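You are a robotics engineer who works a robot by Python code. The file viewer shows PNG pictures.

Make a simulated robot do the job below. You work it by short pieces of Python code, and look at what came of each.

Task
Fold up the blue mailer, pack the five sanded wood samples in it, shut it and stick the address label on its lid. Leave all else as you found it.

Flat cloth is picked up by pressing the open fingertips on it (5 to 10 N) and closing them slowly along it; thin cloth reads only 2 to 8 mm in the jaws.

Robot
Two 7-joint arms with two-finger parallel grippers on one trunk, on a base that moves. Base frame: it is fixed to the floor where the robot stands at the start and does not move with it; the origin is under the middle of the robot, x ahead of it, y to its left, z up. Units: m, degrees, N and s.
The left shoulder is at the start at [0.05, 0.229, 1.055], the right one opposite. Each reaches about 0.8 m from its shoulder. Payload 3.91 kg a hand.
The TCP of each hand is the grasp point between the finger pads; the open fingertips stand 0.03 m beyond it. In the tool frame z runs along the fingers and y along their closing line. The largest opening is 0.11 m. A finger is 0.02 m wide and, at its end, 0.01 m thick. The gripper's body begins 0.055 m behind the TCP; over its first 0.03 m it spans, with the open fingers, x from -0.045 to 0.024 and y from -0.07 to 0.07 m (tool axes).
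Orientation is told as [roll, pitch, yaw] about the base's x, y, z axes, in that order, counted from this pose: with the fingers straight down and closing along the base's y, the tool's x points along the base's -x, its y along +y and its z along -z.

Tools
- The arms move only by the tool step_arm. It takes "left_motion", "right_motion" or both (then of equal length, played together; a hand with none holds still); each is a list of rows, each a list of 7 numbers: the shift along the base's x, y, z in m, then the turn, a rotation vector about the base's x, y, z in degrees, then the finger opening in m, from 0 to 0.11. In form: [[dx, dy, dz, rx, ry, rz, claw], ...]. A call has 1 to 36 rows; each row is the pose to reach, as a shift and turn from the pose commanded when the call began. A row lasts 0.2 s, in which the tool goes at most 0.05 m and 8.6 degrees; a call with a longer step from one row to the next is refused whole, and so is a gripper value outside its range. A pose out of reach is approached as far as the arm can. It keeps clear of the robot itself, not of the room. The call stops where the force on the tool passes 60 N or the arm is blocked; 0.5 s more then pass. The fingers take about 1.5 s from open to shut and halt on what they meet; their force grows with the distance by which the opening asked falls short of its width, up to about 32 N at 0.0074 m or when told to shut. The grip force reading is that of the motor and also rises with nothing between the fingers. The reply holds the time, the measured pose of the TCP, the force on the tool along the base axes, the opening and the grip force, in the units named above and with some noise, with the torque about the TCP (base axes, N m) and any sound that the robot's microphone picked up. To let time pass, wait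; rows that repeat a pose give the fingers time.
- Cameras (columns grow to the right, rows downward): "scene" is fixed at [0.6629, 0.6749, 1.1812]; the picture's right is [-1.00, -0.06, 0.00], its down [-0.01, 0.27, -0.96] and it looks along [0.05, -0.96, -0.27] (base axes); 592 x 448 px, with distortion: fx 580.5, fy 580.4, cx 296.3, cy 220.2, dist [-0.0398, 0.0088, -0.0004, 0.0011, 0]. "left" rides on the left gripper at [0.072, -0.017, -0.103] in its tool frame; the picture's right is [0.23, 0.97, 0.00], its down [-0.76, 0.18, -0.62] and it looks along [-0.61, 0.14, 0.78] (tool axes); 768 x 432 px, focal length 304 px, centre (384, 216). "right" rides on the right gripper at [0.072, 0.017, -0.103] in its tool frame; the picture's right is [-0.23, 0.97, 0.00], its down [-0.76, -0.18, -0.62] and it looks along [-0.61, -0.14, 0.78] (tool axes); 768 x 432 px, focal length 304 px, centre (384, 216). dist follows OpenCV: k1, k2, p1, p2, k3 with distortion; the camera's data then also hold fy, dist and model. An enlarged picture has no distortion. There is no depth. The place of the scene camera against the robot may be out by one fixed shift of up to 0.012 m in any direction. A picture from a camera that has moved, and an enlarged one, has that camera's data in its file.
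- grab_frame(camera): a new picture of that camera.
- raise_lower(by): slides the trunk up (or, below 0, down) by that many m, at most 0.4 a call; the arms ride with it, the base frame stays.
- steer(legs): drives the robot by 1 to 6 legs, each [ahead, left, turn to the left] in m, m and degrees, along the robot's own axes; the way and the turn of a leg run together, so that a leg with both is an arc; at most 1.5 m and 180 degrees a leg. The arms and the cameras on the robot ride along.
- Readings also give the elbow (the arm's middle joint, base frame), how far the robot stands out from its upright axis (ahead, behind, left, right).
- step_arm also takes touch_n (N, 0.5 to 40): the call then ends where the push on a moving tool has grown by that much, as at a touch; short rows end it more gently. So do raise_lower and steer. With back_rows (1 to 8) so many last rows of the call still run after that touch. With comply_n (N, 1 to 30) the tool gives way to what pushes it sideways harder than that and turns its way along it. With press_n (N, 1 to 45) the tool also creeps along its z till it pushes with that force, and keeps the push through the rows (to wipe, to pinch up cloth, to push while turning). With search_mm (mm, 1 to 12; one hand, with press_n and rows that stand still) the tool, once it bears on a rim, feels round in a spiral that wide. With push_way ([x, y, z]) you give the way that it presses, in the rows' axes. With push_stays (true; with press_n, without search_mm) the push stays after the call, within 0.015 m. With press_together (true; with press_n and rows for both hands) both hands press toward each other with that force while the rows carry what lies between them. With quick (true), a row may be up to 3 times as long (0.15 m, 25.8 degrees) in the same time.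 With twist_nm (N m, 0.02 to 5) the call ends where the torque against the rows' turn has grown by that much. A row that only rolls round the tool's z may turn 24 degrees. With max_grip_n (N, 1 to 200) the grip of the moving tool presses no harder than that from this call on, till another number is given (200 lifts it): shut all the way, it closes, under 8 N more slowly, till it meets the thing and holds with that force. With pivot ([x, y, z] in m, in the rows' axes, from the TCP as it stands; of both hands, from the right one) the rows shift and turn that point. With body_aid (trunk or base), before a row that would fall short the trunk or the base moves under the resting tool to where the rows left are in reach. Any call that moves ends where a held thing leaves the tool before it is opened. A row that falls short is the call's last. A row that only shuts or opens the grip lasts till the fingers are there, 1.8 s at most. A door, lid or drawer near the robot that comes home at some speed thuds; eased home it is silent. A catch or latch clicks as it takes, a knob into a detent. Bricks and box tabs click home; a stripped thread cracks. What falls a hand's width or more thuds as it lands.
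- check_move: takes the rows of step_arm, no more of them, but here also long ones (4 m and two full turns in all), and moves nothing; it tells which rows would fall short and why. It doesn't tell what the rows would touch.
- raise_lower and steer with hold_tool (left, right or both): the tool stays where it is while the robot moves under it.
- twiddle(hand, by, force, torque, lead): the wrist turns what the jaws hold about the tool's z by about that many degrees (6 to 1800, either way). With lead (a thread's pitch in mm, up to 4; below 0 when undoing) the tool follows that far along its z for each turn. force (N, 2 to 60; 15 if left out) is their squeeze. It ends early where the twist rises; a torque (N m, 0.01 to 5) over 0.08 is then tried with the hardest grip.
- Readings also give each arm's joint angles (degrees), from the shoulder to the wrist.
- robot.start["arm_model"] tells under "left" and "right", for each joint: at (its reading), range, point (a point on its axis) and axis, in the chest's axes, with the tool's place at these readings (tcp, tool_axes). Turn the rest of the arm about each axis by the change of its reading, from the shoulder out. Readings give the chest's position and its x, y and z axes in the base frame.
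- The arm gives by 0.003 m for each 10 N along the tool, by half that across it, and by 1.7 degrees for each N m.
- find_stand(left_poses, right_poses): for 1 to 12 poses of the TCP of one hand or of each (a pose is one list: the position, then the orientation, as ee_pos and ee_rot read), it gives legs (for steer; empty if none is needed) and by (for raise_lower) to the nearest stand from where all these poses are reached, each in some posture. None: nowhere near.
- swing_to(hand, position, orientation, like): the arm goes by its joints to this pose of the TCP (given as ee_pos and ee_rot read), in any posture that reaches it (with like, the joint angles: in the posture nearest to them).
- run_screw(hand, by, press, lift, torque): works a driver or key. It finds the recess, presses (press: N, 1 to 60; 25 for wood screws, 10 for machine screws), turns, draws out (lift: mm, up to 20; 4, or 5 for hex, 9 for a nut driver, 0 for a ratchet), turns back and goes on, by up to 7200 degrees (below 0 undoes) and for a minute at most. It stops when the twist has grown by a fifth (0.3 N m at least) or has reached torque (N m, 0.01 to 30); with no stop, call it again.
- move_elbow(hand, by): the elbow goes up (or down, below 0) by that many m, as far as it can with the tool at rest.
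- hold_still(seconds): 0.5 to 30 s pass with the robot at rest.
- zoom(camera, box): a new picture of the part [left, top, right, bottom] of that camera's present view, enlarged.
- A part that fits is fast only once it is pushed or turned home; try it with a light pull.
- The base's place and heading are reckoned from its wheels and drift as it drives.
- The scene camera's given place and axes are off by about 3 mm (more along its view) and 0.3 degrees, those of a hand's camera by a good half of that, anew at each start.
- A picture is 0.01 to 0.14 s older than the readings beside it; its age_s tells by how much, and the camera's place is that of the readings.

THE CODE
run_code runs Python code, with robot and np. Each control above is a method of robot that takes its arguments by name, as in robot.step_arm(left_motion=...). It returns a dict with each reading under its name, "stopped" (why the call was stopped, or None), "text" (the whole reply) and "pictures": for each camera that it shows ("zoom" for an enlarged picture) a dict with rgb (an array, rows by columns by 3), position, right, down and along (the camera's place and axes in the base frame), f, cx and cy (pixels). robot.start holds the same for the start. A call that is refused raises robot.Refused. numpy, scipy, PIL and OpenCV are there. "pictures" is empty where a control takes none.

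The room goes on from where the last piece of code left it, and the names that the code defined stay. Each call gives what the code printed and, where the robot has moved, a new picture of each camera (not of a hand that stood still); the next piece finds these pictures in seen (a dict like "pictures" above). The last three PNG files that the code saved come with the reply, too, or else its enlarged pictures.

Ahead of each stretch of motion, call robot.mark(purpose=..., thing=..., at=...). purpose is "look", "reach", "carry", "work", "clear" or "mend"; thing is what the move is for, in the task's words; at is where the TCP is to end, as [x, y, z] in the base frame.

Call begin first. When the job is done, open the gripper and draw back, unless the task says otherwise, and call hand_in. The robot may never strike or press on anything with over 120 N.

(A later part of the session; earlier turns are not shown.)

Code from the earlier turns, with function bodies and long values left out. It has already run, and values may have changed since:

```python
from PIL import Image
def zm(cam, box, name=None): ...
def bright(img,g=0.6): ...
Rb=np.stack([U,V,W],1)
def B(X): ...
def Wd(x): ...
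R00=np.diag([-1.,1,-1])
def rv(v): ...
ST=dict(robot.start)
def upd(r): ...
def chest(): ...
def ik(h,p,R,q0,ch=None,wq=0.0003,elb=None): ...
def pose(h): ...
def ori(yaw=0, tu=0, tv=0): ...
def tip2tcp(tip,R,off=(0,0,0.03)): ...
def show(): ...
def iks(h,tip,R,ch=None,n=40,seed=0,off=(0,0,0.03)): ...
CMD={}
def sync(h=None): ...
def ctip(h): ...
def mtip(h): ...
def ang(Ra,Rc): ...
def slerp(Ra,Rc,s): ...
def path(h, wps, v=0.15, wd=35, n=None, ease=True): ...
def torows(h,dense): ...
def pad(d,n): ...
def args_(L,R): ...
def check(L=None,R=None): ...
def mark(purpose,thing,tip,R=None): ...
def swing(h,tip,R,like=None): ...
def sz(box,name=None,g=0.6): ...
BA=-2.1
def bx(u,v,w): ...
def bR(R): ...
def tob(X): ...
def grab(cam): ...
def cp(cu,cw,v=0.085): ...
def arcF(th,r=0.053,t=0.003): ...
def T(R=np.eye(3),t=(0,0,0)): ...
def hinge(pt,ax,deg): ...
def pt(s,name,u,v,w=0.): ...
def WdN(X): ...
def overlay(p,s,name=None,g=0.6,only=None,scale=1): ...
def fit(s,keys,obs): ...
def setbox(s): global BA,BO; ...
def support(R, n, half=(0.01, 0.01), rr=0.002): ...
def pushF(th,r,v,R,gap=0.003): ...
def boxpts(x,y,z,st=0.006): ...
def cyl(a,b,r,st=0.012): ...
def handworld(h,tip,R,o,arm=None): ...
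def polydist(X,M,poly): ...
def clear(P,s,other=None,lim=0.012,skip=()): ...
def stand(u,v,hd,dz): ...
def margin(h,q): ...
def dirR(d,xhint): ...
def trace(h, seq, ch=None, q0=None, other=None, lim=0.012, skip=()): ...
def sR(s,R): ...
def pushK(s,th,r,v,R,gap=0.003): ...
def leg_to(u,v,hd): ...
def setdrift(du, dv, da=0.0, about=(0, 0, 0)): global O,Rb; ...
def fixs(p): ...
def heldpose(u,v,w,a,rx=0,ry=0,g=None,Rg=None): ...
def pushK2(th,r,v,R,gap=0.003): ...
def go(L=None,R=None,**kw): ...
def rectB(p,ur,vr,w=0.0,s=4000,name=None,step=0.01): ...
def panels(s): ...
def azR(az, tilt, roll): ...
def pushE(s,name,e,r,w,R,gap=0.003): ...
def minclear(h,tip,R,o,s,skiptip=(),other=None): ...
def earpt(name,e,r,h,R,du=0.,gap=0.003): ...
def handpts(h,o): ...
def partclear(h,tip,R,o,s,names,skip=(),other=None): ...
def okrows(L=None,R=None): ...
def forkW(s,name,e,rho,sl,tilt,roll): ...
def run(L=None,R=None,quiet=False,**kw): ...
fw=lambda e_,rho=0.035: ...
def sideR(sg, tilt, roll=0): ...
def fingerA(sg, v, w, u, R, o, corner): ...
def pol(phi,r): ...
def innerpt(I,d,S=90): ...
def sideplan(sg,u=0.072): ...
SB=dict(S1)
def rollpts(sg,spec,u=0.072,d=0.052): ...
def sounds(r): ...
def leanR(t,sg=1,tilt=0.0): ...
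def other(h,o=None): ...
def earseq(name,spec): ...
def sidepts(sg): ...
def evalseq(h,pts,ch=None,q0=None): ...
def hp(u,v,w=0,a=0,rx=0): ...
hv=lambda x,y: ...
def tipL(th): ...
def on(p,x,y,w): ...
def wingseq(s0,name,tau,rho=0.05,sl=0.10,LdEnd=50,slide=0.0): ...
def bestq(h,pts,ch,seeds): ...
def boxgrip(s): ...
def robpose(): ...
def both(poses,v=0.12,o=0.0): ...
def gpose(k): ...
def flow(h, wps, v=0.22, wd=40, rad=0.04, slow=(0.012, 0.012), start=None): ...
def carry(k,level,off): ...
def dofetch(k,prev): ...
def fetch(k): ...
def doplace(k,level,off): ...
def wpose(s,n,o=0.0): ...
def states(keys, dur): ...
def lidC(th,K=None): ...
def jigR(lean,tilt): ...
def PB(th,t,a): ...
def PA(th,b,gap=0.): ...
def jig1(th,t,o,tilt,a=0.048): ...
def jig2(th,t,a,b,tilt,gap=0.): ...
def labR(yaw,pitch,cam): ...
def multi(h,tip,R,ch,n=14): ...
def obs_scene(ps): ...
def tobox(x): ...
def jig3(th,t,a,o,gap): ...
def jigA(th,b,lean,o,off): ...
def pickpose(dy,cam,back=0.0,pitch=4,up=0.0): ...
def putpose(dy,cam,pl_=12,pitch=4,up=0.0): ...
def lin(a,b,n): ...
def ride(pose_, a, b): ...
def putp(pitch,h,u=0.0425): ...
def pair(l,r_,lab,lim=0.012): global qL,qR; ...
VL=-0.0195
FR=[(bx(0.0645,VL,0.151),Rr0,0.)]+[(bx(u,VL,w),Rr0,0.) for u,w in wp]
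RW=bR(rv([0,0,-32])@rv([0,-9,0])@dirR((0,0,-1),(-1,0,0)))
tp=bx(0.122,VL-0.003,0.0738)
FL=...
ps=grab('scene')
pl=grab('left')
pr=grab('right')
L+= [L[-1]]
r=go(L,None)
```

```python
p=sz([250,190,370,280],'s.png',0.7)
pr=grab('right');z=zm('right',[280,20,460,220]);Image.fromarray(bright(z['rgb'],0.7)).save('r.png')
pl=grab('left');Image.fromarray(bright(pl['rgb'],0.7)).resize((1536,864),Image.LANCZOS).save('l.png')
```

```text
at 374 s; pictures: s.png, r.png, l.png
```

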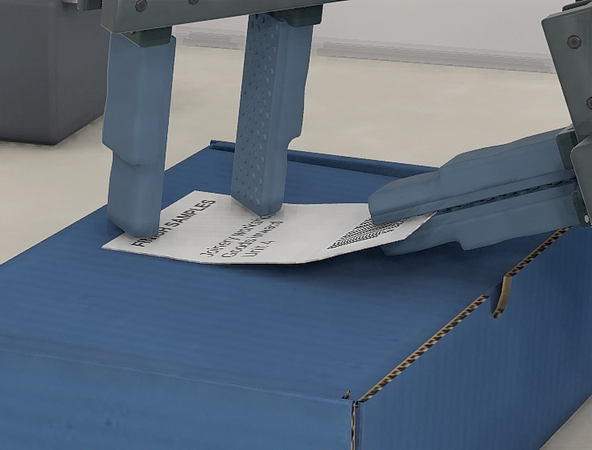

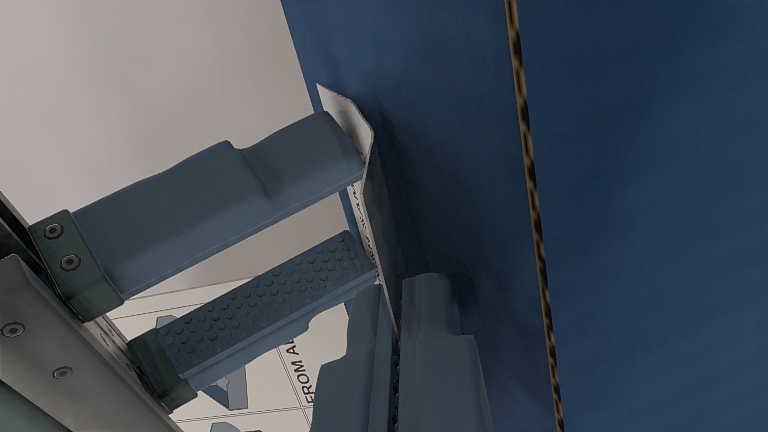

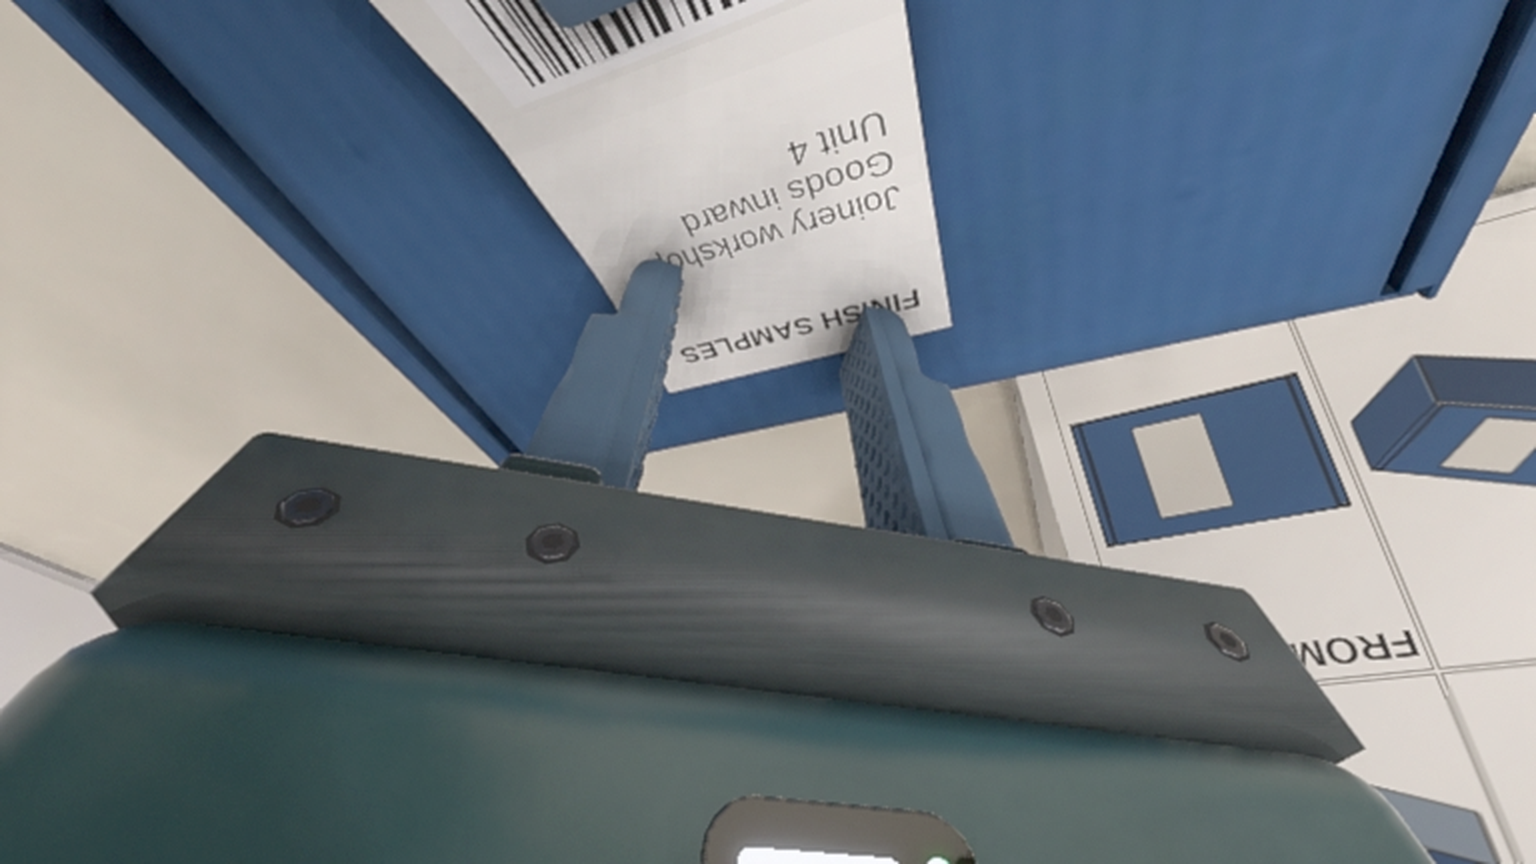

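```python
R0=CMD['right'][1];t0=ctip('right');up=-R0[:,1]
print(tobox(t0),up)
RS=labR(BA+35,20,-1)
wR=[(t0+0.004*up,R0,0.010),(t0+0.004*up-0.036*R0[:,2],R0,0.010),(bx(-0.022,-0.026,0.097),labR(BA+24,20,-1),0.0),(bx(-0.020,-0.026,0.058),RS,0.0),(bx(-0.0075,-0.026,0.056),RS,0.0)]
qL=np.array(ST['left_joint angles'],float);qR=np.array(ST['right_joint angles'],float)
l0=(mtip('left'),RW,0.042)
for i,w in enumerate(wR): pair(l0,w,'r%d'%i,0.03)
trace('right',[('r%d'%i,*w,SB) for i,w in enumerate(wR)],lim=0.015)
for yaw in (-32,-15,0):
  for lean in (9,4):
    Rw=bR(rv([0,0,yaw])@rv([0,-lean,0])@R00)
    print('yaw',yaw,'lean',lean,Rw[:,2].round(3),Rw[:,0].round(3))
    for u in (0.08,0.04):
        pair((bx(u,-0.0205,0.078),Rw,0.042),wR[-1],'  u%.2f'%u,0.04)
```

```text
[ 0.048  -0.0195  0.0885] [ 0.3398 -0.039   0.9397]
r0 R[  53   18 -112  104  -18 -103   26] q [ 70  -5 -91  54  70 -71  18] m17  elb [0.04 0.41 0.36] tip-K:13 tip-Ld:0 fing-Ld:22
r1 R[  52   17 -113  109  -19 -110   25] q [ 70  -5 -91  54  70 -71  18] m17  elb [0.04 0.41 0.36] tip-K:13 tip-Ld:0 fing-Ld:22
r2 R[  59   27 -129  120  -32  -94   26] q [ 70  -5 -91  54  70 -71  18] m17  elb [0.04 0.41 0.36] tip-K:13 tip-Ld:0 fing-Ld:22
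r3 R[  61   29 -136  113  -40  -80   33] q [ 70  -5 -91  54  70 -71  18] m17  elb [0.04 0.41 0.36] tip-K:13 tip-Ld:0 fing-Ld:22
r4 R[  62   29 -136  112  -40  -78   34] q [ 70  -5 -91  54  70 -71  18] m17  elb [0.04 0.41 0.36] tip-K:13 tip-Ld:0 fing-Ld:22
r0 q [  53   18 -112  104  -18 -103   26] m11  elb [ 0.03 -0.08  0.28] tip-Ld:0 fing-F:11 fing-Ld:2 fing-Tk:10
r1 q [  52   17 -113  109  -19 -110   25] m5  elb [ 0.03 -0.08  0.27] tip-Ld:11 tip-Tk:15
r2 q [  59   27 -129  120  -32  -94   26] m18  elb [ 0.03 -0.13  0.3 ] 
r3 q [  61   29 -136  113  -40  -80   33] m11  elb [ 0.04 -0.14  0.31] tip-F:10 tip-Tk:15
r4 q [  62   29 -136  112  -40  -78   34] m11  elb [ 0.04 -0.14  0.32] tip-F:0 tip-Ld:12 tip-Tk:2
yaw -32 lean 9 [ 0.122 -0.097 -0.988] [-0.772  0.616 -0.156]
  u0.08 R[  62   29 -136  112  -40  -78   34] q [ 69   2 -92  70  67 -72  28] m24  elb [0.04 0.44 0.35] tip-Ld:0 fing-Ld:20
  u0.04 R[  62   29 -136  112  -40  -78   34] q [ 69   6 -94  81  64 -74  36] m28  elb [0.03 0.47 0.35] tip-F:13 tip-Ld:0 tip-Tk:9 fing-F:25 fing-Ld:21 fing-Tk:25
yaw -32 lean 4 [ 0.055 -0.043 -0.998] [-0.78   0.622 -0.07 ]
  u0.08 R[  62   29 -136  112  -40  -78   34] q [ 70  -2 -92  63  70 -77  24] m20  elb [0.04 0.42 0.35] tip-Ld:0 fing-Ld:21
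  u0.04 R[  62   29 -136  112  -40  -78   34] q [ 69   3 -93  76  68 -78  32] m25  elb [0.04 0.45 0.35] tip-F:13 tip-Ld:0 tip-Tk:9 fing-F:27 fing-Ld:22 fing-Tk:26
yaw -15 lean 9 [ 0.145 -0.057 -0.988] [-0.919  0.363 -0.156]
  u0.08 R[  62   29 -136  112  -40  -78   34] q [ 68   1 -91  70  63 -75  46] m23  elb [0.04 0.44 0.35] tip-Ld:0 fing-Ld:21
  u0.04 R[  62   29 -136  112  -40  -78   34] q [ 67   5 -93  81  61 -77  53] m27  elb [0.03 0.46 0.34] tip-F:20 tip-Ld:0 tip-Tk:16 fing-F:29 fing-Ld:21 fing-Tk:27
yaw -15 lean 4 [ 0.065 -0.026 -0.998] [-0.928  0.366 -0.07 ]
  u0.08 R[  62   29 -136  112  -40  -78   34] q [ 68  -2 -90  63  67 -79  41] m20  elb [0.04 0.42 0.35] tip-Ld:0 fing-Ld:22
  u0.04 R[  62   29 -136  112  -40  -78   34] q [ 67   2 -91  76  65 -80  49] m25  elb [0.03 0.45 0.34] tip-F:20 tip-Ld:0 tip-Tk:16 fing-F:31 fing-Ld:22 fing-Tk:29
yaw 0 lean 9 [ 0.155 -0.018 -0.988] [-0.981  0.113 -0.156]
  u0.08 R[  62   29 -136  112  -40  -78   34] q [ 67  -1 -90  69  60 -78  61] m22  elb [0.03 0.43 0.34] tip-Ld:0 fing-Ld:21
  u0.04 R[  62   29 -136  112  -40  -78   34] q [ 66   3 -91  80  58 -80  68] m26  elb [0.03 0.45 0.34] tip-F:28 tip-Ld:0 tip-Tk:23 fing-F:34 fing-Ld:21 fing-Tk:32
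yaw 0 lean 4 [ 0.069 -0.008 -0.998] [-0.991  0.114 -0.07 ]
  u0.08 R[  62   29 -136  112  -40  -78   34] q [ 67  -3 -88  63  65 -81  56] m19  elb [0.03 0.42 0.34] tip-Ld:0 fing-Ld:22
  u0.04 R[  62   29 -136  112  -40  -78   34] q [ 66   1 -89  75  63 -83  64] m24  elb [0.03 0.44 0.33] tip-F:28 tip-Ld:0 tip-Tk:24 fing-F:36 fing-Ld:23 fing-Tk:34
at 374 s; pictures: none, as the robot has not moved
```

```python
mark('clear','address label (let go of its near end)',wR[1][0],R0)
Rr=[(t0+0.002*up,R0,0.005),(t0+0.004*up,R0,0.010),(t0+0.004*up,R0,0.010)]
Rr+=flow('right',[wR[1]],v=0.08,start=wR[0])
r=go(None,Rr)
show();sounds(r)
p=sz([250,190,370,280],'s.png',0.7)
```

```text
stops so far: 1
left tip [0.2472 0.1546 0.0801] z [ 0.125 -0.094 -0.988] x [-0.774  0.614 -0.156] open 0.0417 gf 0.1 F [-1.8 -0.2  9.5] elbow [0.04  0.41  0.359] q [70.3, -5.0, -90.9, 54.5, 70.1, -71.0, 18.5]
right tip [0.1409 0.1724 0.1044] z [ 0.934 -0.106 -0.34 ] x [-0.113 -0.994 -0.   ] open 0.01 gf 0.0 F [-0.1 -0.3 -0.4] elbow [ 0.028 -0.078  0.27 ] q [52.5, 16.7, -113.1, 108.8, -18.7, -109.7, 24.9]
stopped None chest [-0.282  0.199  0.46 ] clock 376.3
at 376 s; pictures: scene, right, s.png
```

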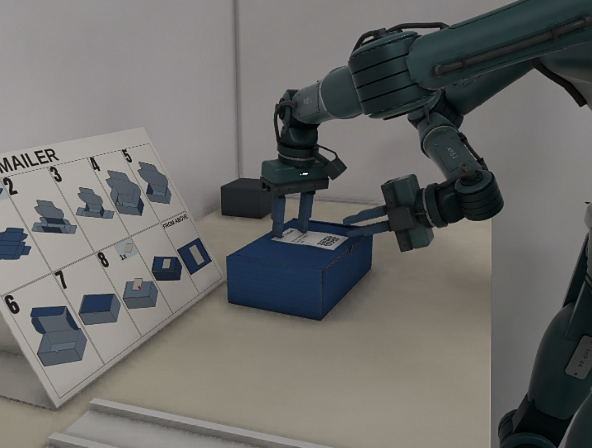

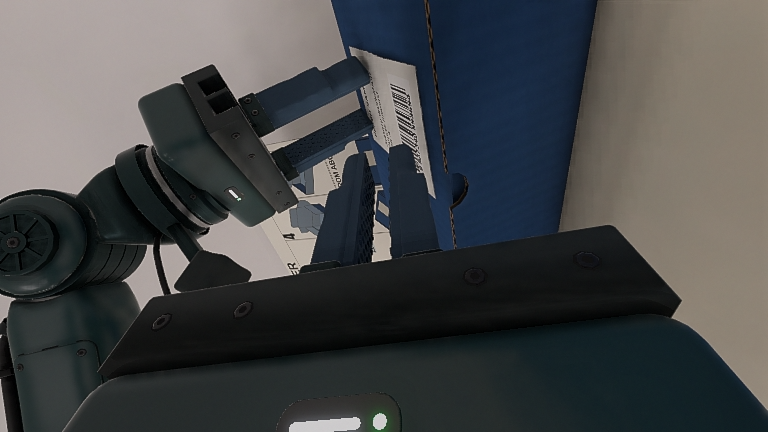

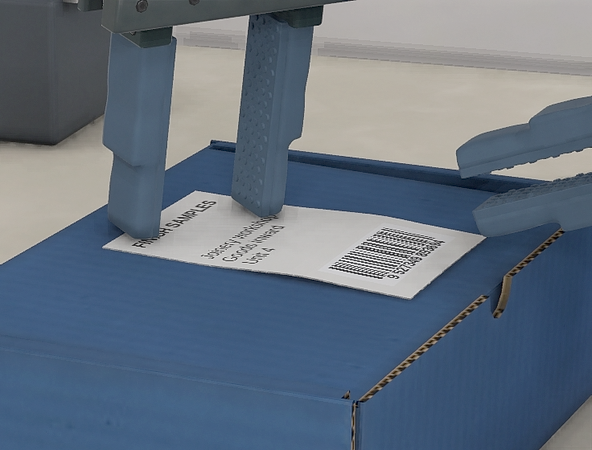

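```python
mark('reach','blue mailer (steady it at its front wall)',wR[-1][0],RS)
Rr=flow('right',[(bx(-0.026,-0.026,0.098),labR(BA+24,20,-1),0.0),(bx(-0.024,-0.026,0.058),RS,0.0),(bx(-0.009,-0.026,0.056),RS,0.0)],v=0.12,rad=0.02)
for i,w in enumerate(Rr): print(tobox(w[0]).round(3),end=' ')
trace('right',[('r%d'%i,*w,SB) for i,w in enumerate(Rr)],lim=0.012)
r=go(None,Rr)
show();sounds(r)
p=sz([250,190,400,300],'s.png',0.7)
```

```text
[ 0.01  -0.02   0.104] [-0.002 -0.022  0.102] [-0.015 -0.024  0.098] [-0.024 -0.026  0.088] [-0.024 -0.026  0.067] [-0.015 -0.026  0.057] [-0.009 -0.026  0.056] r0 q [  53   18 -115  111  -20 -108   25] m6  elb [ 0.03 -0.08  0.27] tip-Ld:11
r1 q [  55   21 -119  115  -24 -104   25] m10  elb [ 0.03 -0.1   0.28] 
r2 q [  57   24 -125  118  -28  -99   25] m16  elb [ 0.03 -0.12  0.29] 
r3 q [  59   27 -130  119  -33  -92   27] m16  elb [ 0.03 -0.13  0.3 ] 
r4 q [  60   28 -135  116  -38  -84   31] m12  elb [ 0.03 -0.14  0.31] 
r5 q [  61   29 -136  113  -40  -80   33] m11  elb [ 0.04 -0.14  0.32] tip-F:5 tip-Tk:10
r6 q [  62   29 -136  112  -40  -79   34] m11  elb [ 0.04 -0.14  0.32] tip-F:0 tip-Tk:4
stops so far: 1
left tip [0.2472 0.1547 0.0801] z [ 0.125 -0.094 -0.988] x [-0.774  0.614 -0.156] open 0.0417 gf 0.2 F [-1.2  0.8  7.8] elbow [0.04  0.41  0.359] q [70.3, -5.0, -90.8, 54.5, 70.1, -71.0, 18.5]
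right tip [0.1171 0.168  0.0576] z [ 0.829  0.447 -0.337] x [ 0.476 -0.88   0.003] open 0.0 gf 24.7 F [-0.7 -0.1  0.1] elbow [ 0.005 -0.169  0.294] q [53.8, 34.8, -124.8, 112.2, -43.8, -72.7, 26.2]
stopped None chest [-0.282  0.199  0.46 ] clock 378.1
at 378 s; pictures: scene, right, s.png
```

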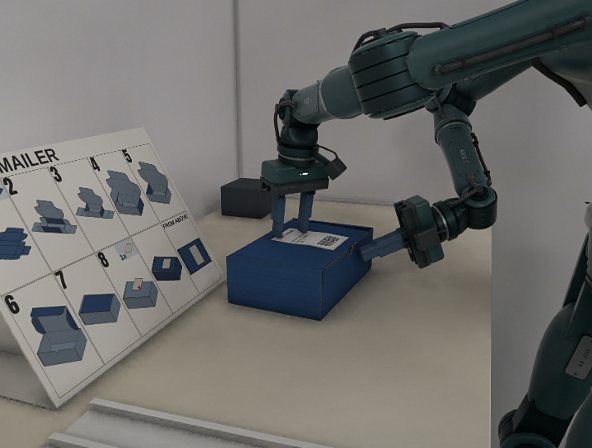

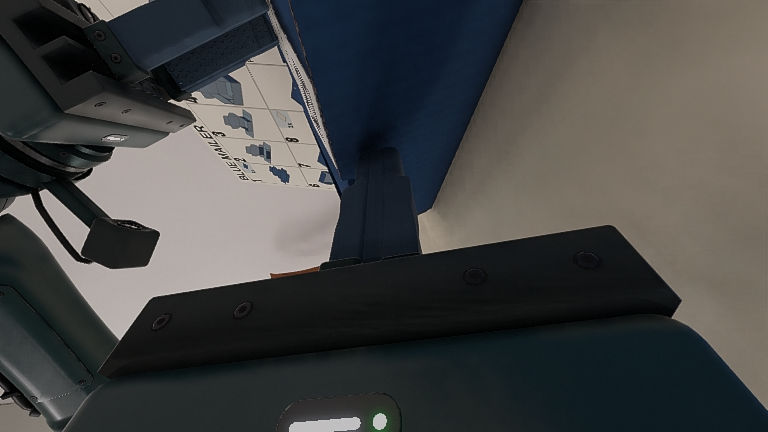

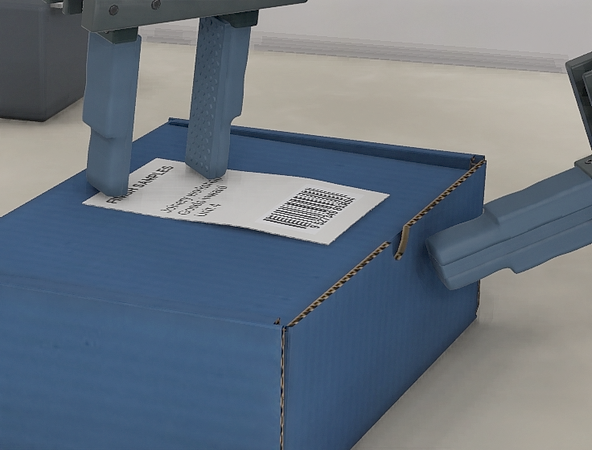

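```python
RWy=lambda yaw:bR(rv([0,0,yaw])@rv([0,-9,0])@R00)
print(ang(RWy(-32),RW))
p0=sz([250,190,400,300])
w1=(bx(0.106,-0.0220,0.0718),RWy(-27),0.042)
mark('work','address label (smooth it on)',bx(0.040,-0.0195,0.0708),RWy(0))
L=flow('left',[w1],v=0.03)
r=go(L,None)
show();sounds(r)
p1=sz([250,190,400,300],'s.png',0.7)
a=bright(p0['rgb'],.7).astype(float).mean(2);b=bright(p1['rgb'],.7).astype(float).mean(2)
Image.fromarray(np.dstack([a,b,b]).astype('uint8')).resize((1184,int(a.shape[0]*2)),Image.LANCZOS).save('d.png')
```

```text
0.0
stops so far: 1
left tip [0.2347 0.1554 0.0791] z [ 0.144 -0.082 -0.986] x [-0.818  0.552 -0.165] open 0.0422 gf 0.7 F [ 4.9  0.5 12.5] elbow [0.038 0.422 0.353] q [69.8, -3.0, -91.4, 60.2, 67.5, -71.8, 27.3]
right tip [0.117  0.1679 0.0576] z [ 0.829  0.447 -0.337] x [ 0.476 -0.88   0.003] open 0.0 gf 24.7 F [-1.6  1.5 -0.1] elbow [ 0.005 -0.169  0.294] q [53.8, 34.8, -124.9, 112.2, -43.8, -72.7, 26.2]
stopped None chest [-0.282  0.198  0.461] clock 379.3
at 379 s; pictures: scene, left, s.png, d.png
```

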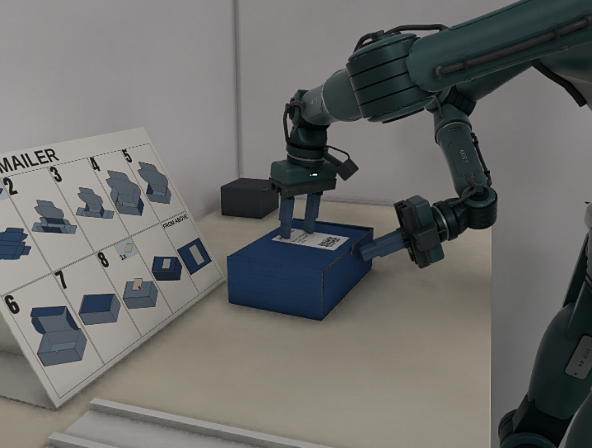

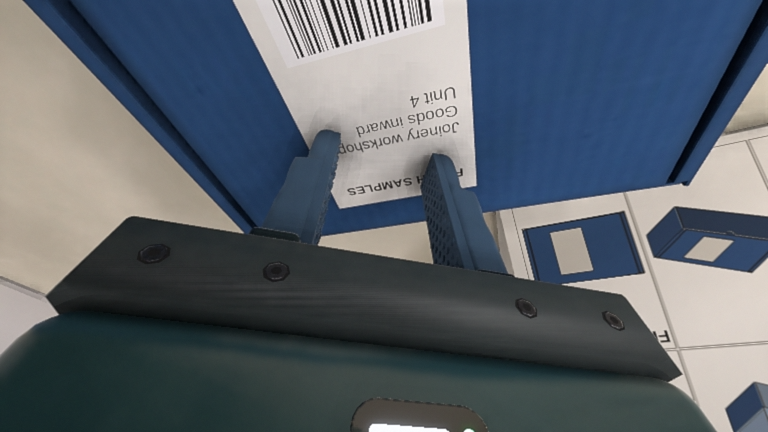

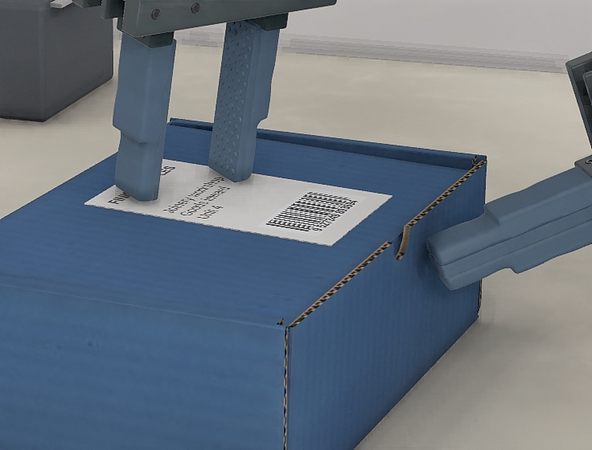

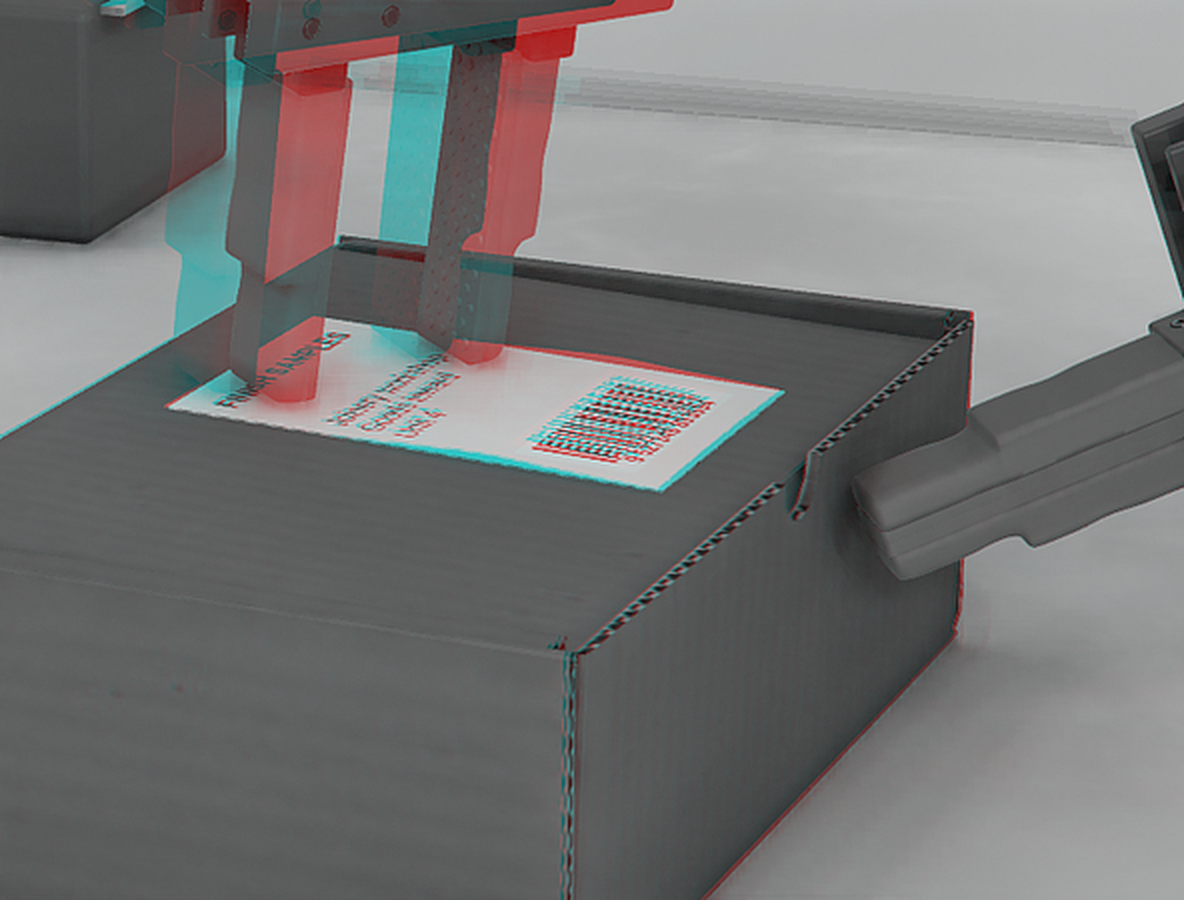

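```python
w2=(bx(0.070,-0.0205,0.0706),RWy(-10),0.042);w3=(bx(0.038,-0.0195,0.0698),RWy(0),0.042)
mark('work','address label (smooth it on)',w3[0],w3[1])
L=flow('left',[w2,w3],v=0.04)
L+=[L[-1]]
print(len(L))
r=go(L,None)
show();sounds(r)
p2=sz([250,190,400,300],'s.png',0.7)
a=bright(p1['rgb'],.7).astype(float).mean(2);b=bright(p2['rgb'],.7).astype(float).mean(2)
Image.fromarray(np.dstack([a,b,b]).astype('uint8')).resize((1184,int(a.shape[0]*2)),Image.LANCZOS).save('d.png')
```

```text
10
stops so far: 1
left tip [0.1663 0.168  0.0771] z [ 0.168 -0.016 -0.986] x [-0.979  0.117 -0.168] open 0.0419 gf 0.2 F [ 4.9  0.1 13.5] elbow [0.035 0.451 0.343] q [67.6, 2.9, -93.1, 80.4, 59.4, -78.9, 69.2]
right tip [0.1153 0.1683 0.0562] z [ 0.828  0.445 -0.342] x [ 0.474 -0.88   0.002] open 0.0 gf 25.6 F [-2.9  0.1 -1.1] elbow [ 0.006 -0.171  0.297] q [53.9, 35.1, -124.9, 112.6, -43.7, -72.6, 26.2]
stopped None chest [-0.284  0.199  0.459] clock 381.4
at 381 s; pictures: scene, left, s.png, d.png
```

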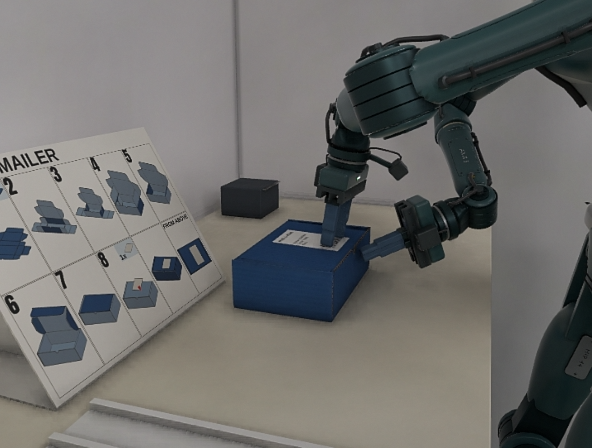

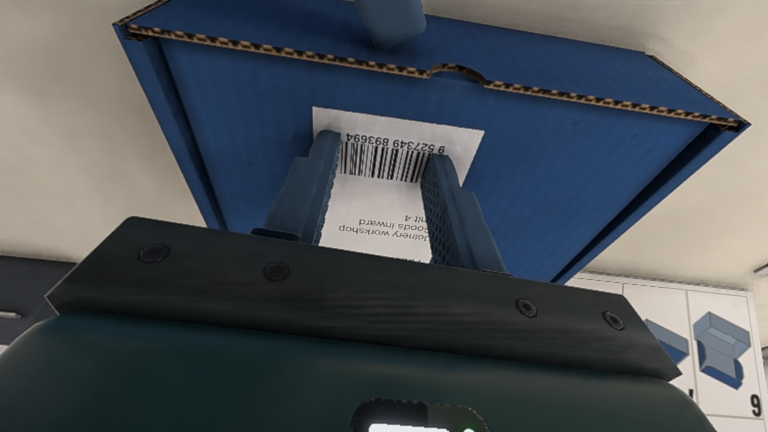

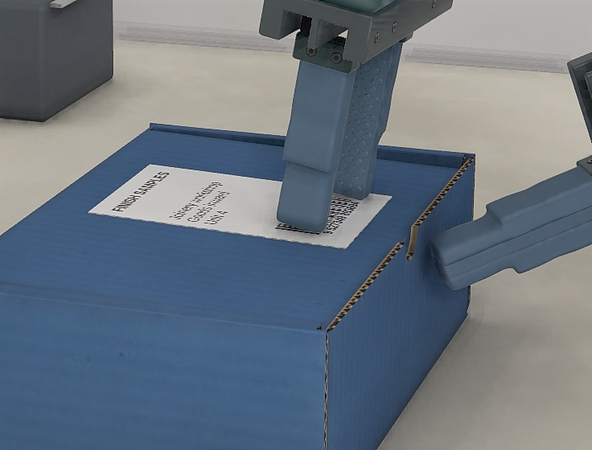

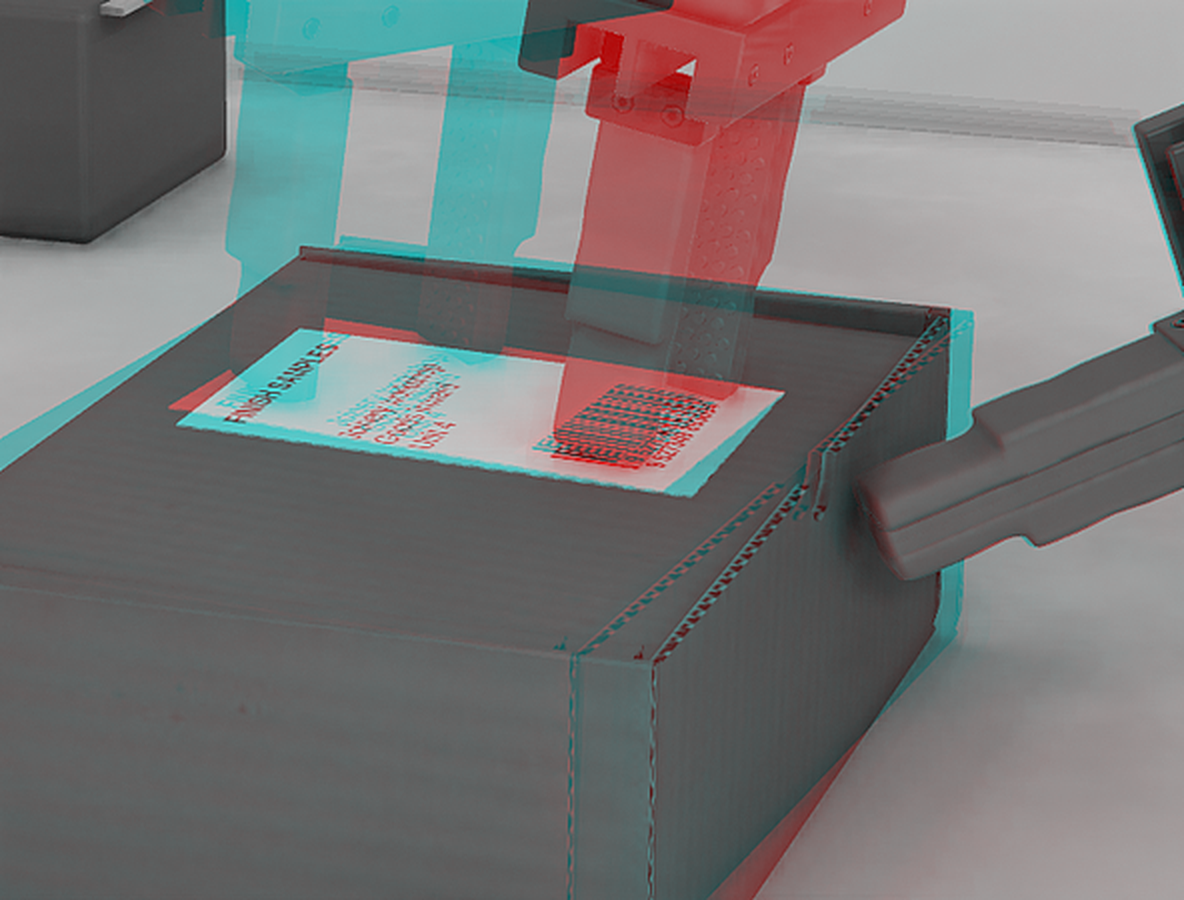

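```python
RLf=bR(rv([0,0,-8])@rv([0,-16,0])@R00);RRf=labR(BA+32,32,-1)
wL=[(bx(0.042,-0.0195,0.115),RWy(0),0.042),(bx(-0.005,0.075,0.235),RLf,0.085)]
wRr=[(bx(-0.035,-0.040,0.066),RS,0.0),(bx(-0.095,-0.125,0.165),RRf,0.085)]
Lr=flow('left',wL,v=0.16,rad=0.025);Rr=flow('right',wRr,v=0.16,rad=0.02)
n=max(len(Lr),len(Rr));print(len(Lr),len(Rr))
Lr+=[Lr[-1]]*(n-len(Lr));Rr+=[Rr[-1]]*(n-len(Rr))
qL=np.array(ST['left_joint angles'],float);qR=np.array(ST['right_joint angles'],float)
for i,(l,r_) in enumerate(zip(Lr,Rr)): pair(l,r_,'%d'%i,0.03)
trace('right',[('r%d'%i,*w,SB) for i,w in enumerate(Rr)],lim=0.02)
print(robot.check_move(**args_(Lr,Rr))['text'][:300])
```

```text
9 9
0 R[  54   36 -125  114  -44  -73   26] q [ 68   3 -93  81  60 -79  69] m26  elb [0.03 0.45 0.34] tip-F:26 tip-Ld:0 tip-Tk:22 fing-Ld:22
1 R[  53   37 -126  117  -46  -75   25] q [ 69   4 -92  82  62 -81  69] m26  elb [0.04 0.46 0.35] tip-Ld:16
2 R[  54   41 -128  124  -45  -77   22] q [ 72   6 -90  87  63 -84  70] m28  elb [0.04 0.47 0.36] 
3 R[  56   44 -129  130  -43  -78   19] q [ 74  10 -89  94  64 -86  70] m29  elb [0.04 0.49 0.37] 
4 R[  57   48 -130  136  -41  -79   17] q [ 76  15 -88 101  65 -87  70] m27  elb [0.03 0.52 0.38] 
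5 R[  59   52 -131  142  -40  -80   14] q [ 77  19 -86 107  66 -88  70] m26  elb [0.03 0.54 0.4 ] 
6 R[  59   54 -133  143  -42  -80   14] q [ 79  23 -85 111  67 -89  69] m25  elb [0.02 0.56 0.41] 
7 R[  59   55 -134  143  -45  -80   15] q [ 80  25 -84 114  68 -90  68] m25  elb [0.02 0.57 0.41] 
8 R[  58   56 -135  143  -47  -80   16] q [ 81  27 -83 116  69 -90  68] m24  elb [0.02 0.58 0.42] 
r0 q [  54   36 -125  114  -44  -73   26] m21  elb [ 0.   -0.17  0.3 ] tip-F:6 tip-Ld:16 tip-Tk:11
r1 q [  53   37 -126  117  -46  -75   25] m20  elb [-0.   -0.18  0.3 ] 
r2 q [  54   41 -128  124  -45  -77   22] m19  elb [-0.01 -0.2   0.31] 
r3 q [  56   44 -129  130  -43  -78   19] m14  elb [-0.01 -0.21  0.32] 
r4 q [  57   48 -130  136  -41  -79   17] m8  elb [-0.02 -0.23  0.33] 
r5 q [  59   52 -131  142  -40  -80   14] m2  elb [-0.03 -0.24  0.34] 
r6 q [  59   54 -133  143  -42  -80   14] m1 ERR 0.011 2 elb [-0.03 -0.25  0.35] 
r7 q [  59   55 -134  143  -45  -80   15] m1 ERR 0.022 4 elb [-0.04 -0.26  0.35] 
r8 q [  58   56 -135  143  -47  -80   16] m1 ERR 0.028 6 elb [-0.04 -0.26  0.35] 
right hand would fall short: row 7, 8, 9 (row 7: joint 4 at its end (1 is at the shoulder); short by 0.01 m and 1.0 degrees; the last pose is in reach with the trunk moved by -0.4 m; with body_aid the robot looks for a place from which the rows are in reach)
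at 381 s; pictures: scene
```

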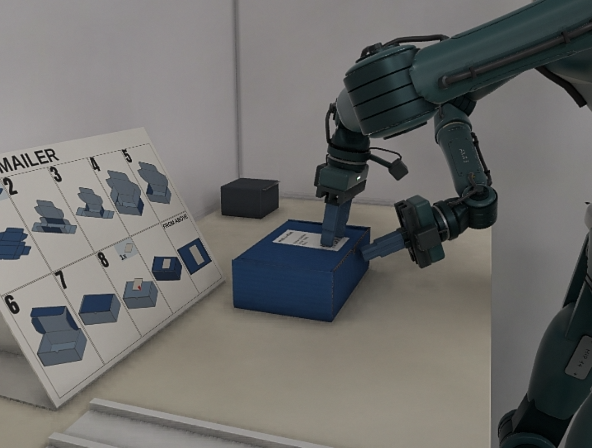

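```python
RRf=labR(BA+38,30,-1)
wRr=[(bx(-0.040,-0.050,0.066),RS,0.0),(bx(-0.055,-0.215,0.150),RRf,0.085)]
Lr=flow('left',wL,v=0.16,rad=0.025);Rr=flow('right',wRr,v=0.16,rad=0.02)
n=max(len(Lr),len(Rr));print(len(Lr),len(Rr))
Lr+=[Lr[-1]]*(n-len(Lr));Rr+=[Rr[-1]]*(n-len(Rr))
SB2=dict(SB);SB2['a']=BA+6.5;SB2['u']=SB['u']-0.004
q=trace('right',[('r%d'%i,*w,SB2) for i,w in enumerate(Rr)],lim=0.03)
P=handworld('right',*Rr[-1],B(ik('right',Wd(tip2tcp(*Rr[-1][:2])),Rb@Rr[-1][1],q)[3]))
print({k:(v[:,1].min().round(3),v[:,2].min().round(3)) for k,v in P.items()})
print(robot.check_move(**args_(Lr,Rr))['text'][:300])
```

```text
9 10
r0 q [  54   36 -125  114  -44  -73   26] m21  elb [ 0.   -0.17  0.3 ] tip-F:5 tip-Ld:16 tip-Tk:10 fing-F:25 fing-Tk:30
r1 q [  53   38 -127  116  -46  -75   26] m20  elb [-0.   -0.18  0.3 ] tip-F:20 tip-Ld:28 tip-Tk:25
r2 q [  54   42 -129  121  -48  -75   25] m18  elb [-0.01 -0.2   0.31] 
r3 q [  57   49 -131  126  -49  -72   24] m15  elb [-0.02 -0.23  0.33] 
r4 q [  60   56 -134  131  -51  -68   24] m12  elb [-0.04 -0.26  0.36] 
r5 q [  64   64 -137  134  -52  -63   24] m9  elb [-0.06 -0.28  0.38] 
r6 q [  68   73 -139  138  -54  -55   23] m6  elb [-0.1  -0.31  0.41] 
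r7 q [  71   82 -139  140  -55  -46   22] m4  elb [-0.14 -0.32  0.43] 
r8 q [  72   89 -138  141  -55  -39   21] m3  elb [-0.17 -0.33  0.44] 
r9 q [  73   93 -137  141  -55  -35   20] m2  elb [-0.2  -0.33  0.45] 
{'tip': (np.float64(-0.048), np.float64(0.105)), 'fing': (np.float64(-0.068), np.float64(0.113)), 'brk': (np.float64(-0.08), np.float64(0.131)), 'body': (np.float64(-0.108), np.float64(0.146)), 'wrist': (np.float64(-0.165), np.float64(0.18)), 'cam': (np.float64(-0.185), np.float64(0.181)), 'fore': (np.float64(-0.363), np.float64(0.227)), 'upper': (np.float64(-0.338), np.float64(0.394))}
every row is in reach
at 381 s; pictures: scene
```

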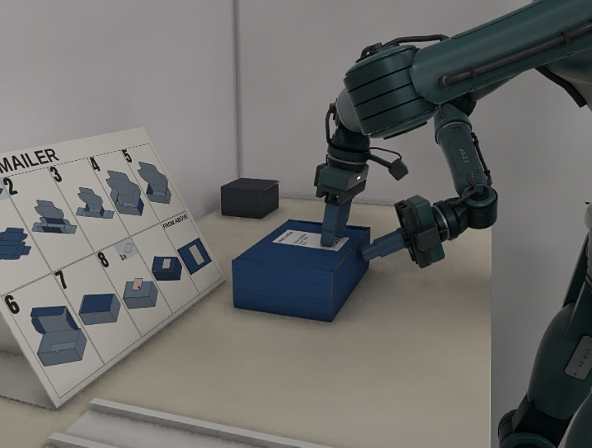

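```python
for (u,v,w,yaw,pit) in [(-0.07,-0.12,0.11,25,15),(-0.06,-0.17,0.11,20,15),(-0.05,-0.20,0.11,10,15),(-0.085,-0.06,0.11,35,15),(-0.08,-0.10,0.10,35,12),(-0.05,-0.20,0.12,20,10),(-0.09,-0.05,0.12,45,15)]:
    Rf=labR(BA+yaw,pit,-1)
    Rr=flow('right',[(bx(-0.040,-0.042,0.064),RS,0.0),(bx(u,v,w),Rf,0.08)],v=0.16,rad=0.02)
    q=np.array(ST['right_joint angles'],float);mm=99
    for t_,R_,o_ in Rr:
        q,e_,er,pts=ik('right',Wd(tip2tcp(t_,R_)),Rb@R_,q);mm=min(mm,margin('right',q))
    P=handworld('right',*Rr[-1],B(pts))
    print((u,v,w,yaw,pit),q.round(0),'m',round(mm),'elb',B(pts)[3].round(2),'minv',min(x[:,1].min() for x in P.values()).round(3),'minw',min(x[:,2].min() for x in P.values()).round(3),clear(P,SB2,None,0.1,())[:3])
```

```text
(-0.07, -0.12, 0.11, 25, 15) [  47.   48. -131.  129.  -59.  -91.   24.] m 15 elb [-0.04 -0.23  0.3 ] minv -0.269 minw 0.062 ['tip-F:85', 'tip-Ld:93', 'tip-Tk:91']
(-0.06, -0.17, 0.11, 20, 15) [  48.   55. -133.  129.  -61.  -91.   29.] m 14 elb [-0.06 -0.26  0.32] minv -0.293 minw 0.062 ['tip-F:93', 'tip-eFr:95', 'tip-Sr:93']
(-0.05, -0.2, 0.11, 10, 15) [  45.   55. -129.  129.  -56.  -99.   30.] m 15 elb [-0.07 -0.26  0.32] minv -0.294 minw 0.062 ['tip-Sr:99', 'tip-table:65', 'fing-table:67']
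(-0.085, -0.06, 0.11, 35, 15) [  49.   41. -131.  127.  -57.  -86.   20.] m 16 elb [-0.02 -0.2   0.29] minv -0.243 minw 0.062 ['tip-F:90', 'tip-Ld:98', 'tip-Tk:95']
(-0.08, -0.1, 0.1, 35, 12) [  49.   47. -135.  124.  -66.  -84.   28.] m 12 elb [-0.04 -0.23  0.3 ] minv -0.268 minw 0.051 ['tip-F:88', 'tip-Ld:97', 'tip-Tk:93']
(-0.05, -0.2, 0.12, 20, 10) [  49.   60. -135.  127.  -68.  -90.   34.] m 12 elb [-0.07 -0.28  0.34] minv -0.308 minw 0.07 ['tip-Sr:98', 'tip-table:74', 'fing-table:73']
(-0.09, -0.05, 0.12, 45, 15) [  56.   45. -135.  129.  -60.  -75.   22.] m 12 elb [-0.01 -0.22  0.32] minv -0.257 minw 0.072 ['tip-F:92', 'tip-Ld:99', 'tip-Tk:97']
at 381 s; pictures: none, as the robot has not moved
```

```python
RRf=labR(BA+23,17,-1)
wRr=[(bx(-0.040,-0.042,0.066),RS,0.0),(bx(-0.072,-0.135,0.125),RRf,0.085)]
Lr=flow('left',wL,v=0.16,rad=0.025);Rr=flow('right',wRr,v=0.14,rad=0.02)
n=max(len(Lr),len(Rr));print(len(Lr),len(Rr))
Lr+=[Lr[-1]]*(n-len(Lr));Rr+=[Rr[-1]]*(n-len(Rr))
trace('right',[('r%d'%i,*w,SB2) for i,w in enumerate(Rr)],lim=0.03)
mark('clear','blue mailer (draw both hands back)',wL[-1][0],RLf)
r=go(Lr,Rr)
show();sounds(r)
p3=sz([215,200,395,336],'s.png',0.7)
pl=grab('left');Image.fromarray(bright(pl['rgb'],0.7)).resize((1536,864),Image.LANCZOS).save('l.png')
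pr=grab('right');Image.fromarray(bright(pr['rgb'],0.7)).resize((1536,864),Image.LANCZOS).save('r.png')
```

```text
9 9
r0 q [  54   36 -125  114  -44  -73   26] m21  elb [ 0.   -0.17  0.3 ] tip-F:6 tip-Ld:16 tip-Tk:11 fing-F:26
r1 q [  53   37 -126  117  -46  -76   25] m20  elb [-0.   -0.18  0.3 ] tip-F:23 tip-Tk:28
r2 q [  52   40 -128  121  -48  -79   24] m19  elb [-0.01 -0.19  0.3 ] 
r3 q [  51   42 -128  124  -50  -82   23] m18  elb [-0.02 -0.2   0.3 ] 
r4 q [  51   44 -129  126  -51  -85   23] m17  elb [-0.02 -0.21  0.3 ] 
r5 q [  50   46 -130  129  -53  -87   23] m15  elb [-0.03 -0.22  0.31] 
r6 q [  49   49 -130  131  -55  -90   22] m12  elb [-0.04 -0.23  0.31] 
r7 q [  49   50 -131  133  -56  -91   22] m11  elb [-0.04 -0.24  0.31] 
r8 q [  49   51 -131  134  -57  -92   22] m10  elb [-0.05 -0.24  0.31] 
NOT RUN: right hand would fall short: row 6, 7, 8, 9 (row 6: the arm would meet the robot's body; short by 0.014 m and 2.0 degrees; another posture of the arm reaches the last pose; with body_aid the robot looks for a place from which the rows are in reach)
Traceback (most recent call last):
  File "code206", line 8, in <module>
    r=go(Lr,Rr)
  File "code47", line 6, in go
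    print('NOT RUN:',c['text'][:900]);raise RuntimeError('reach')
                                      ^^^^^^^^^^^^^^^^^^^^^^^^^^^
RuntimeError: reach
at 381 s; pictures: scene
```

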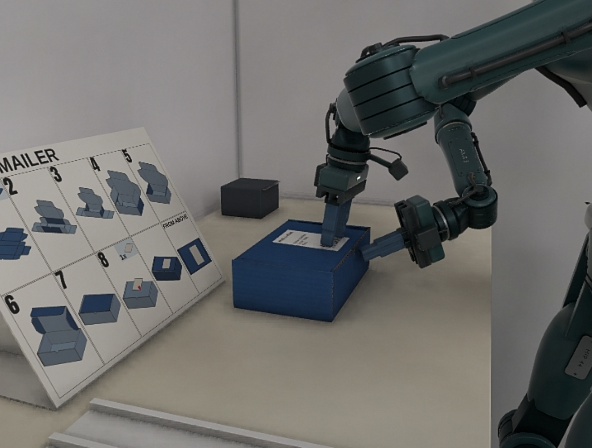

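```python
cands=[(-0.04,-0.20,0.13,25,22),(-0.03,-0.22,0.13,25,25),(-0.02,-0.23,0.14,25,25),(-0.05,-0.17,0.12,35,22),(-0.06,-0.10,0.12,40,25),(-0.04,-0.20,0.12,35,22),(0.0,-0.24,0.15,20,25),(-0.03,-0.22,0.15,10,25)]
for (u,v,w,yaw,pit) in cands:
    Rf=labR(BA+yaw,pit,-1)
    Rr=flow('right',[(bx(-0.038,-0.05,0.066),RS,0.0),(bx(u,v,w),Rf,0.08)],v=0.15,rad=0.02)
    q=np.array(ST['right_joint angles'],float);mm=99
    for t_,R_,o_ in Rr:
        q,e_,er,pts=ik('right',Wd(tip2tcp(t_,R_)),Rb@R_,q);mm=min(mm,margin('right',q))
    P=handworld('right',*Rr[-1],B(pts))
    print((u,v,w,yaw,pit),q.round(0),'m',round(mm),'elb',B(pts)[3].round(2),'minv',min(x[:,1].min() for x in P.values()).round(3),clear(P,SB2,None,0.12,())[:2],robot.check_move(**args_(None,Rr))['text'][:90])
```

```text
(-0.04, -0.2, 0.13, 25, 22) [  61.   71. -136.  136.  -58.  -70.   29.] m 8 elb [-0.1  -0.3   0.39] minv -0.33 ['tip-F:104', 'tip-Ld:114'] every row is in reach
(-0.03, -0.22, 0.13, 25, 25) [  65.   78. -137.  137.  -55.  -61.   29.] m 7 elb [-0.12 -0.32  0.41] minv -0.344 ['tip-F:116', 'tip-eFr:116'] every row is in reach
(-0.02, -0.23, 0.14, 25, 25) [  67.   82. -136.  137.  -54.  -56.   28.] m 7 elb [-0.14 -0.32  0.43] minv -0.352 ['tip-Sr:118', 'tip-table:98'] every row is in reach
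(-0.05, -0.17, 0.12, 35, 22) [  63.   69. -139.  134.  -62.  -63.   29.] m 8 elb [-0.09 -0.3   0.39] minv -0.326 ['tip-base:120', 'tip-F:93'] every row is in reach
(-0.06, -0.1, 0.12, 40, 25) [  63.   56. -135.  135.  -48.  -67.   20.] m 9 elb [-0.03 -0.26  0.36] minv -0.293 ['tip-base:108', 'tip-F:75'] every row is in reach
(-0.04, -0.2, 0.12, 35, 22) [  66.   76. -140.  132.  -67.  -56.   35.] m 7 elb [-0.12 -0.32  0.41] minv -0.344 ['tip-F:105', 'tip-Ld:116'] every row is in reach
(0.0, -0.24, 0.15, 20, 25) [  68.   82. -132.  138.  -47.  -58.   27.] m 6 elb [-0.14 -0.32  0.43] minv -0.351 ['tip-table:108', 'fing-table:114'] every row is in reach
(-0.03, -0.22, 0.15, 10, 25) [  58.   69. -129.  143.  -42.  -85.   24.] m 1 elb [-0.09 -0.3   0.38] minv -0.324 ['tip-F:116', 'tip-eFr:116'] every row is in reach
at 381 s; pictures: scene
```

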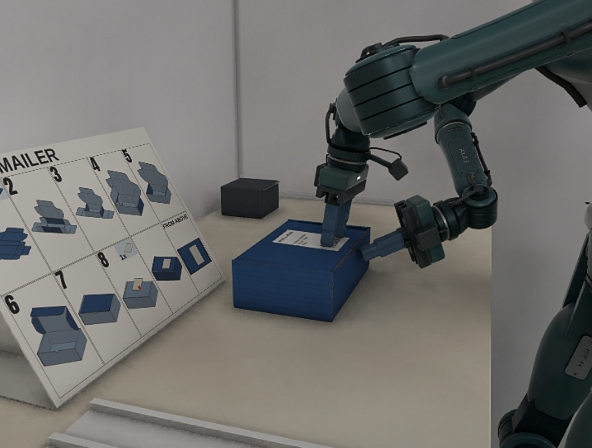

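```python
RRf=labR(BA+36,24,-1)
wRr=[(bx(-0.038,-0.048,0.066),RS,0.0),(bx(-0.056,-0.150,0.125),RRf,0.08)]
Lr=flow('left',wL,v=0.16,rad=0.025);Rr=flow('right',wRr,v=0.14,rad=0.02)
n=max(len(Lr),len(Rr));print(len(Lr),len(Rr))
Lr+=[Lr[-1]]*(n-len(Lr));Rr+=[Rr[-1]]*(n-len(Rr))
mark('clear','blue mailer (draw both hands back)',wL[-1][0],RLf)
r=go(Lr,Rr)
show();sounds(r)
p3=sz([215,200,395,336],'s.png',0.7)
pl=grab('left');Image.fromarray(bright(pl['rgb'],0.7)).resize((1536,864),Image.LANCZOS).save('l.png')
pr=grab('right');Image.fromarray(bright(pr['rgb'],0.7)).resize((1536,864),Image.LANCZOS).save('r.png')
```

```text
9 9
[sync left, off by [ 0.0012 -0.0024  0.0014]]
stops so far: 1
left tip [0.1325 0.2657 0.2363] z [ 0.263 -0.069 -0.962] x [-0.931  0.243 -0.272] open 0.085 gf 0.1 F [-0.6  0.3 -0.1] elbow [0.017 0.574 0.42 ] q [81.0, 26.6, -83.6, 115.6, 69.1, -89.8, 68.1]
right tip [0.0573 0.0513 0.1268] z [ 0.798  0.448 -0.404] x [ 0.489 -0.872 -0.002] open 0.0806 gf 0.1 F [-0.  -0.2 -0.1] elbow [-0.099 -0.3    0.371] q [48.3, 69.3, -120.9, 135.7, -56.4, -59.0, 19.8]
stopped None chest [-0.282  0.198  0.464] clock 383.8
at 384 s; pictures: scene, right, left, s.png, l.png, r.png
```

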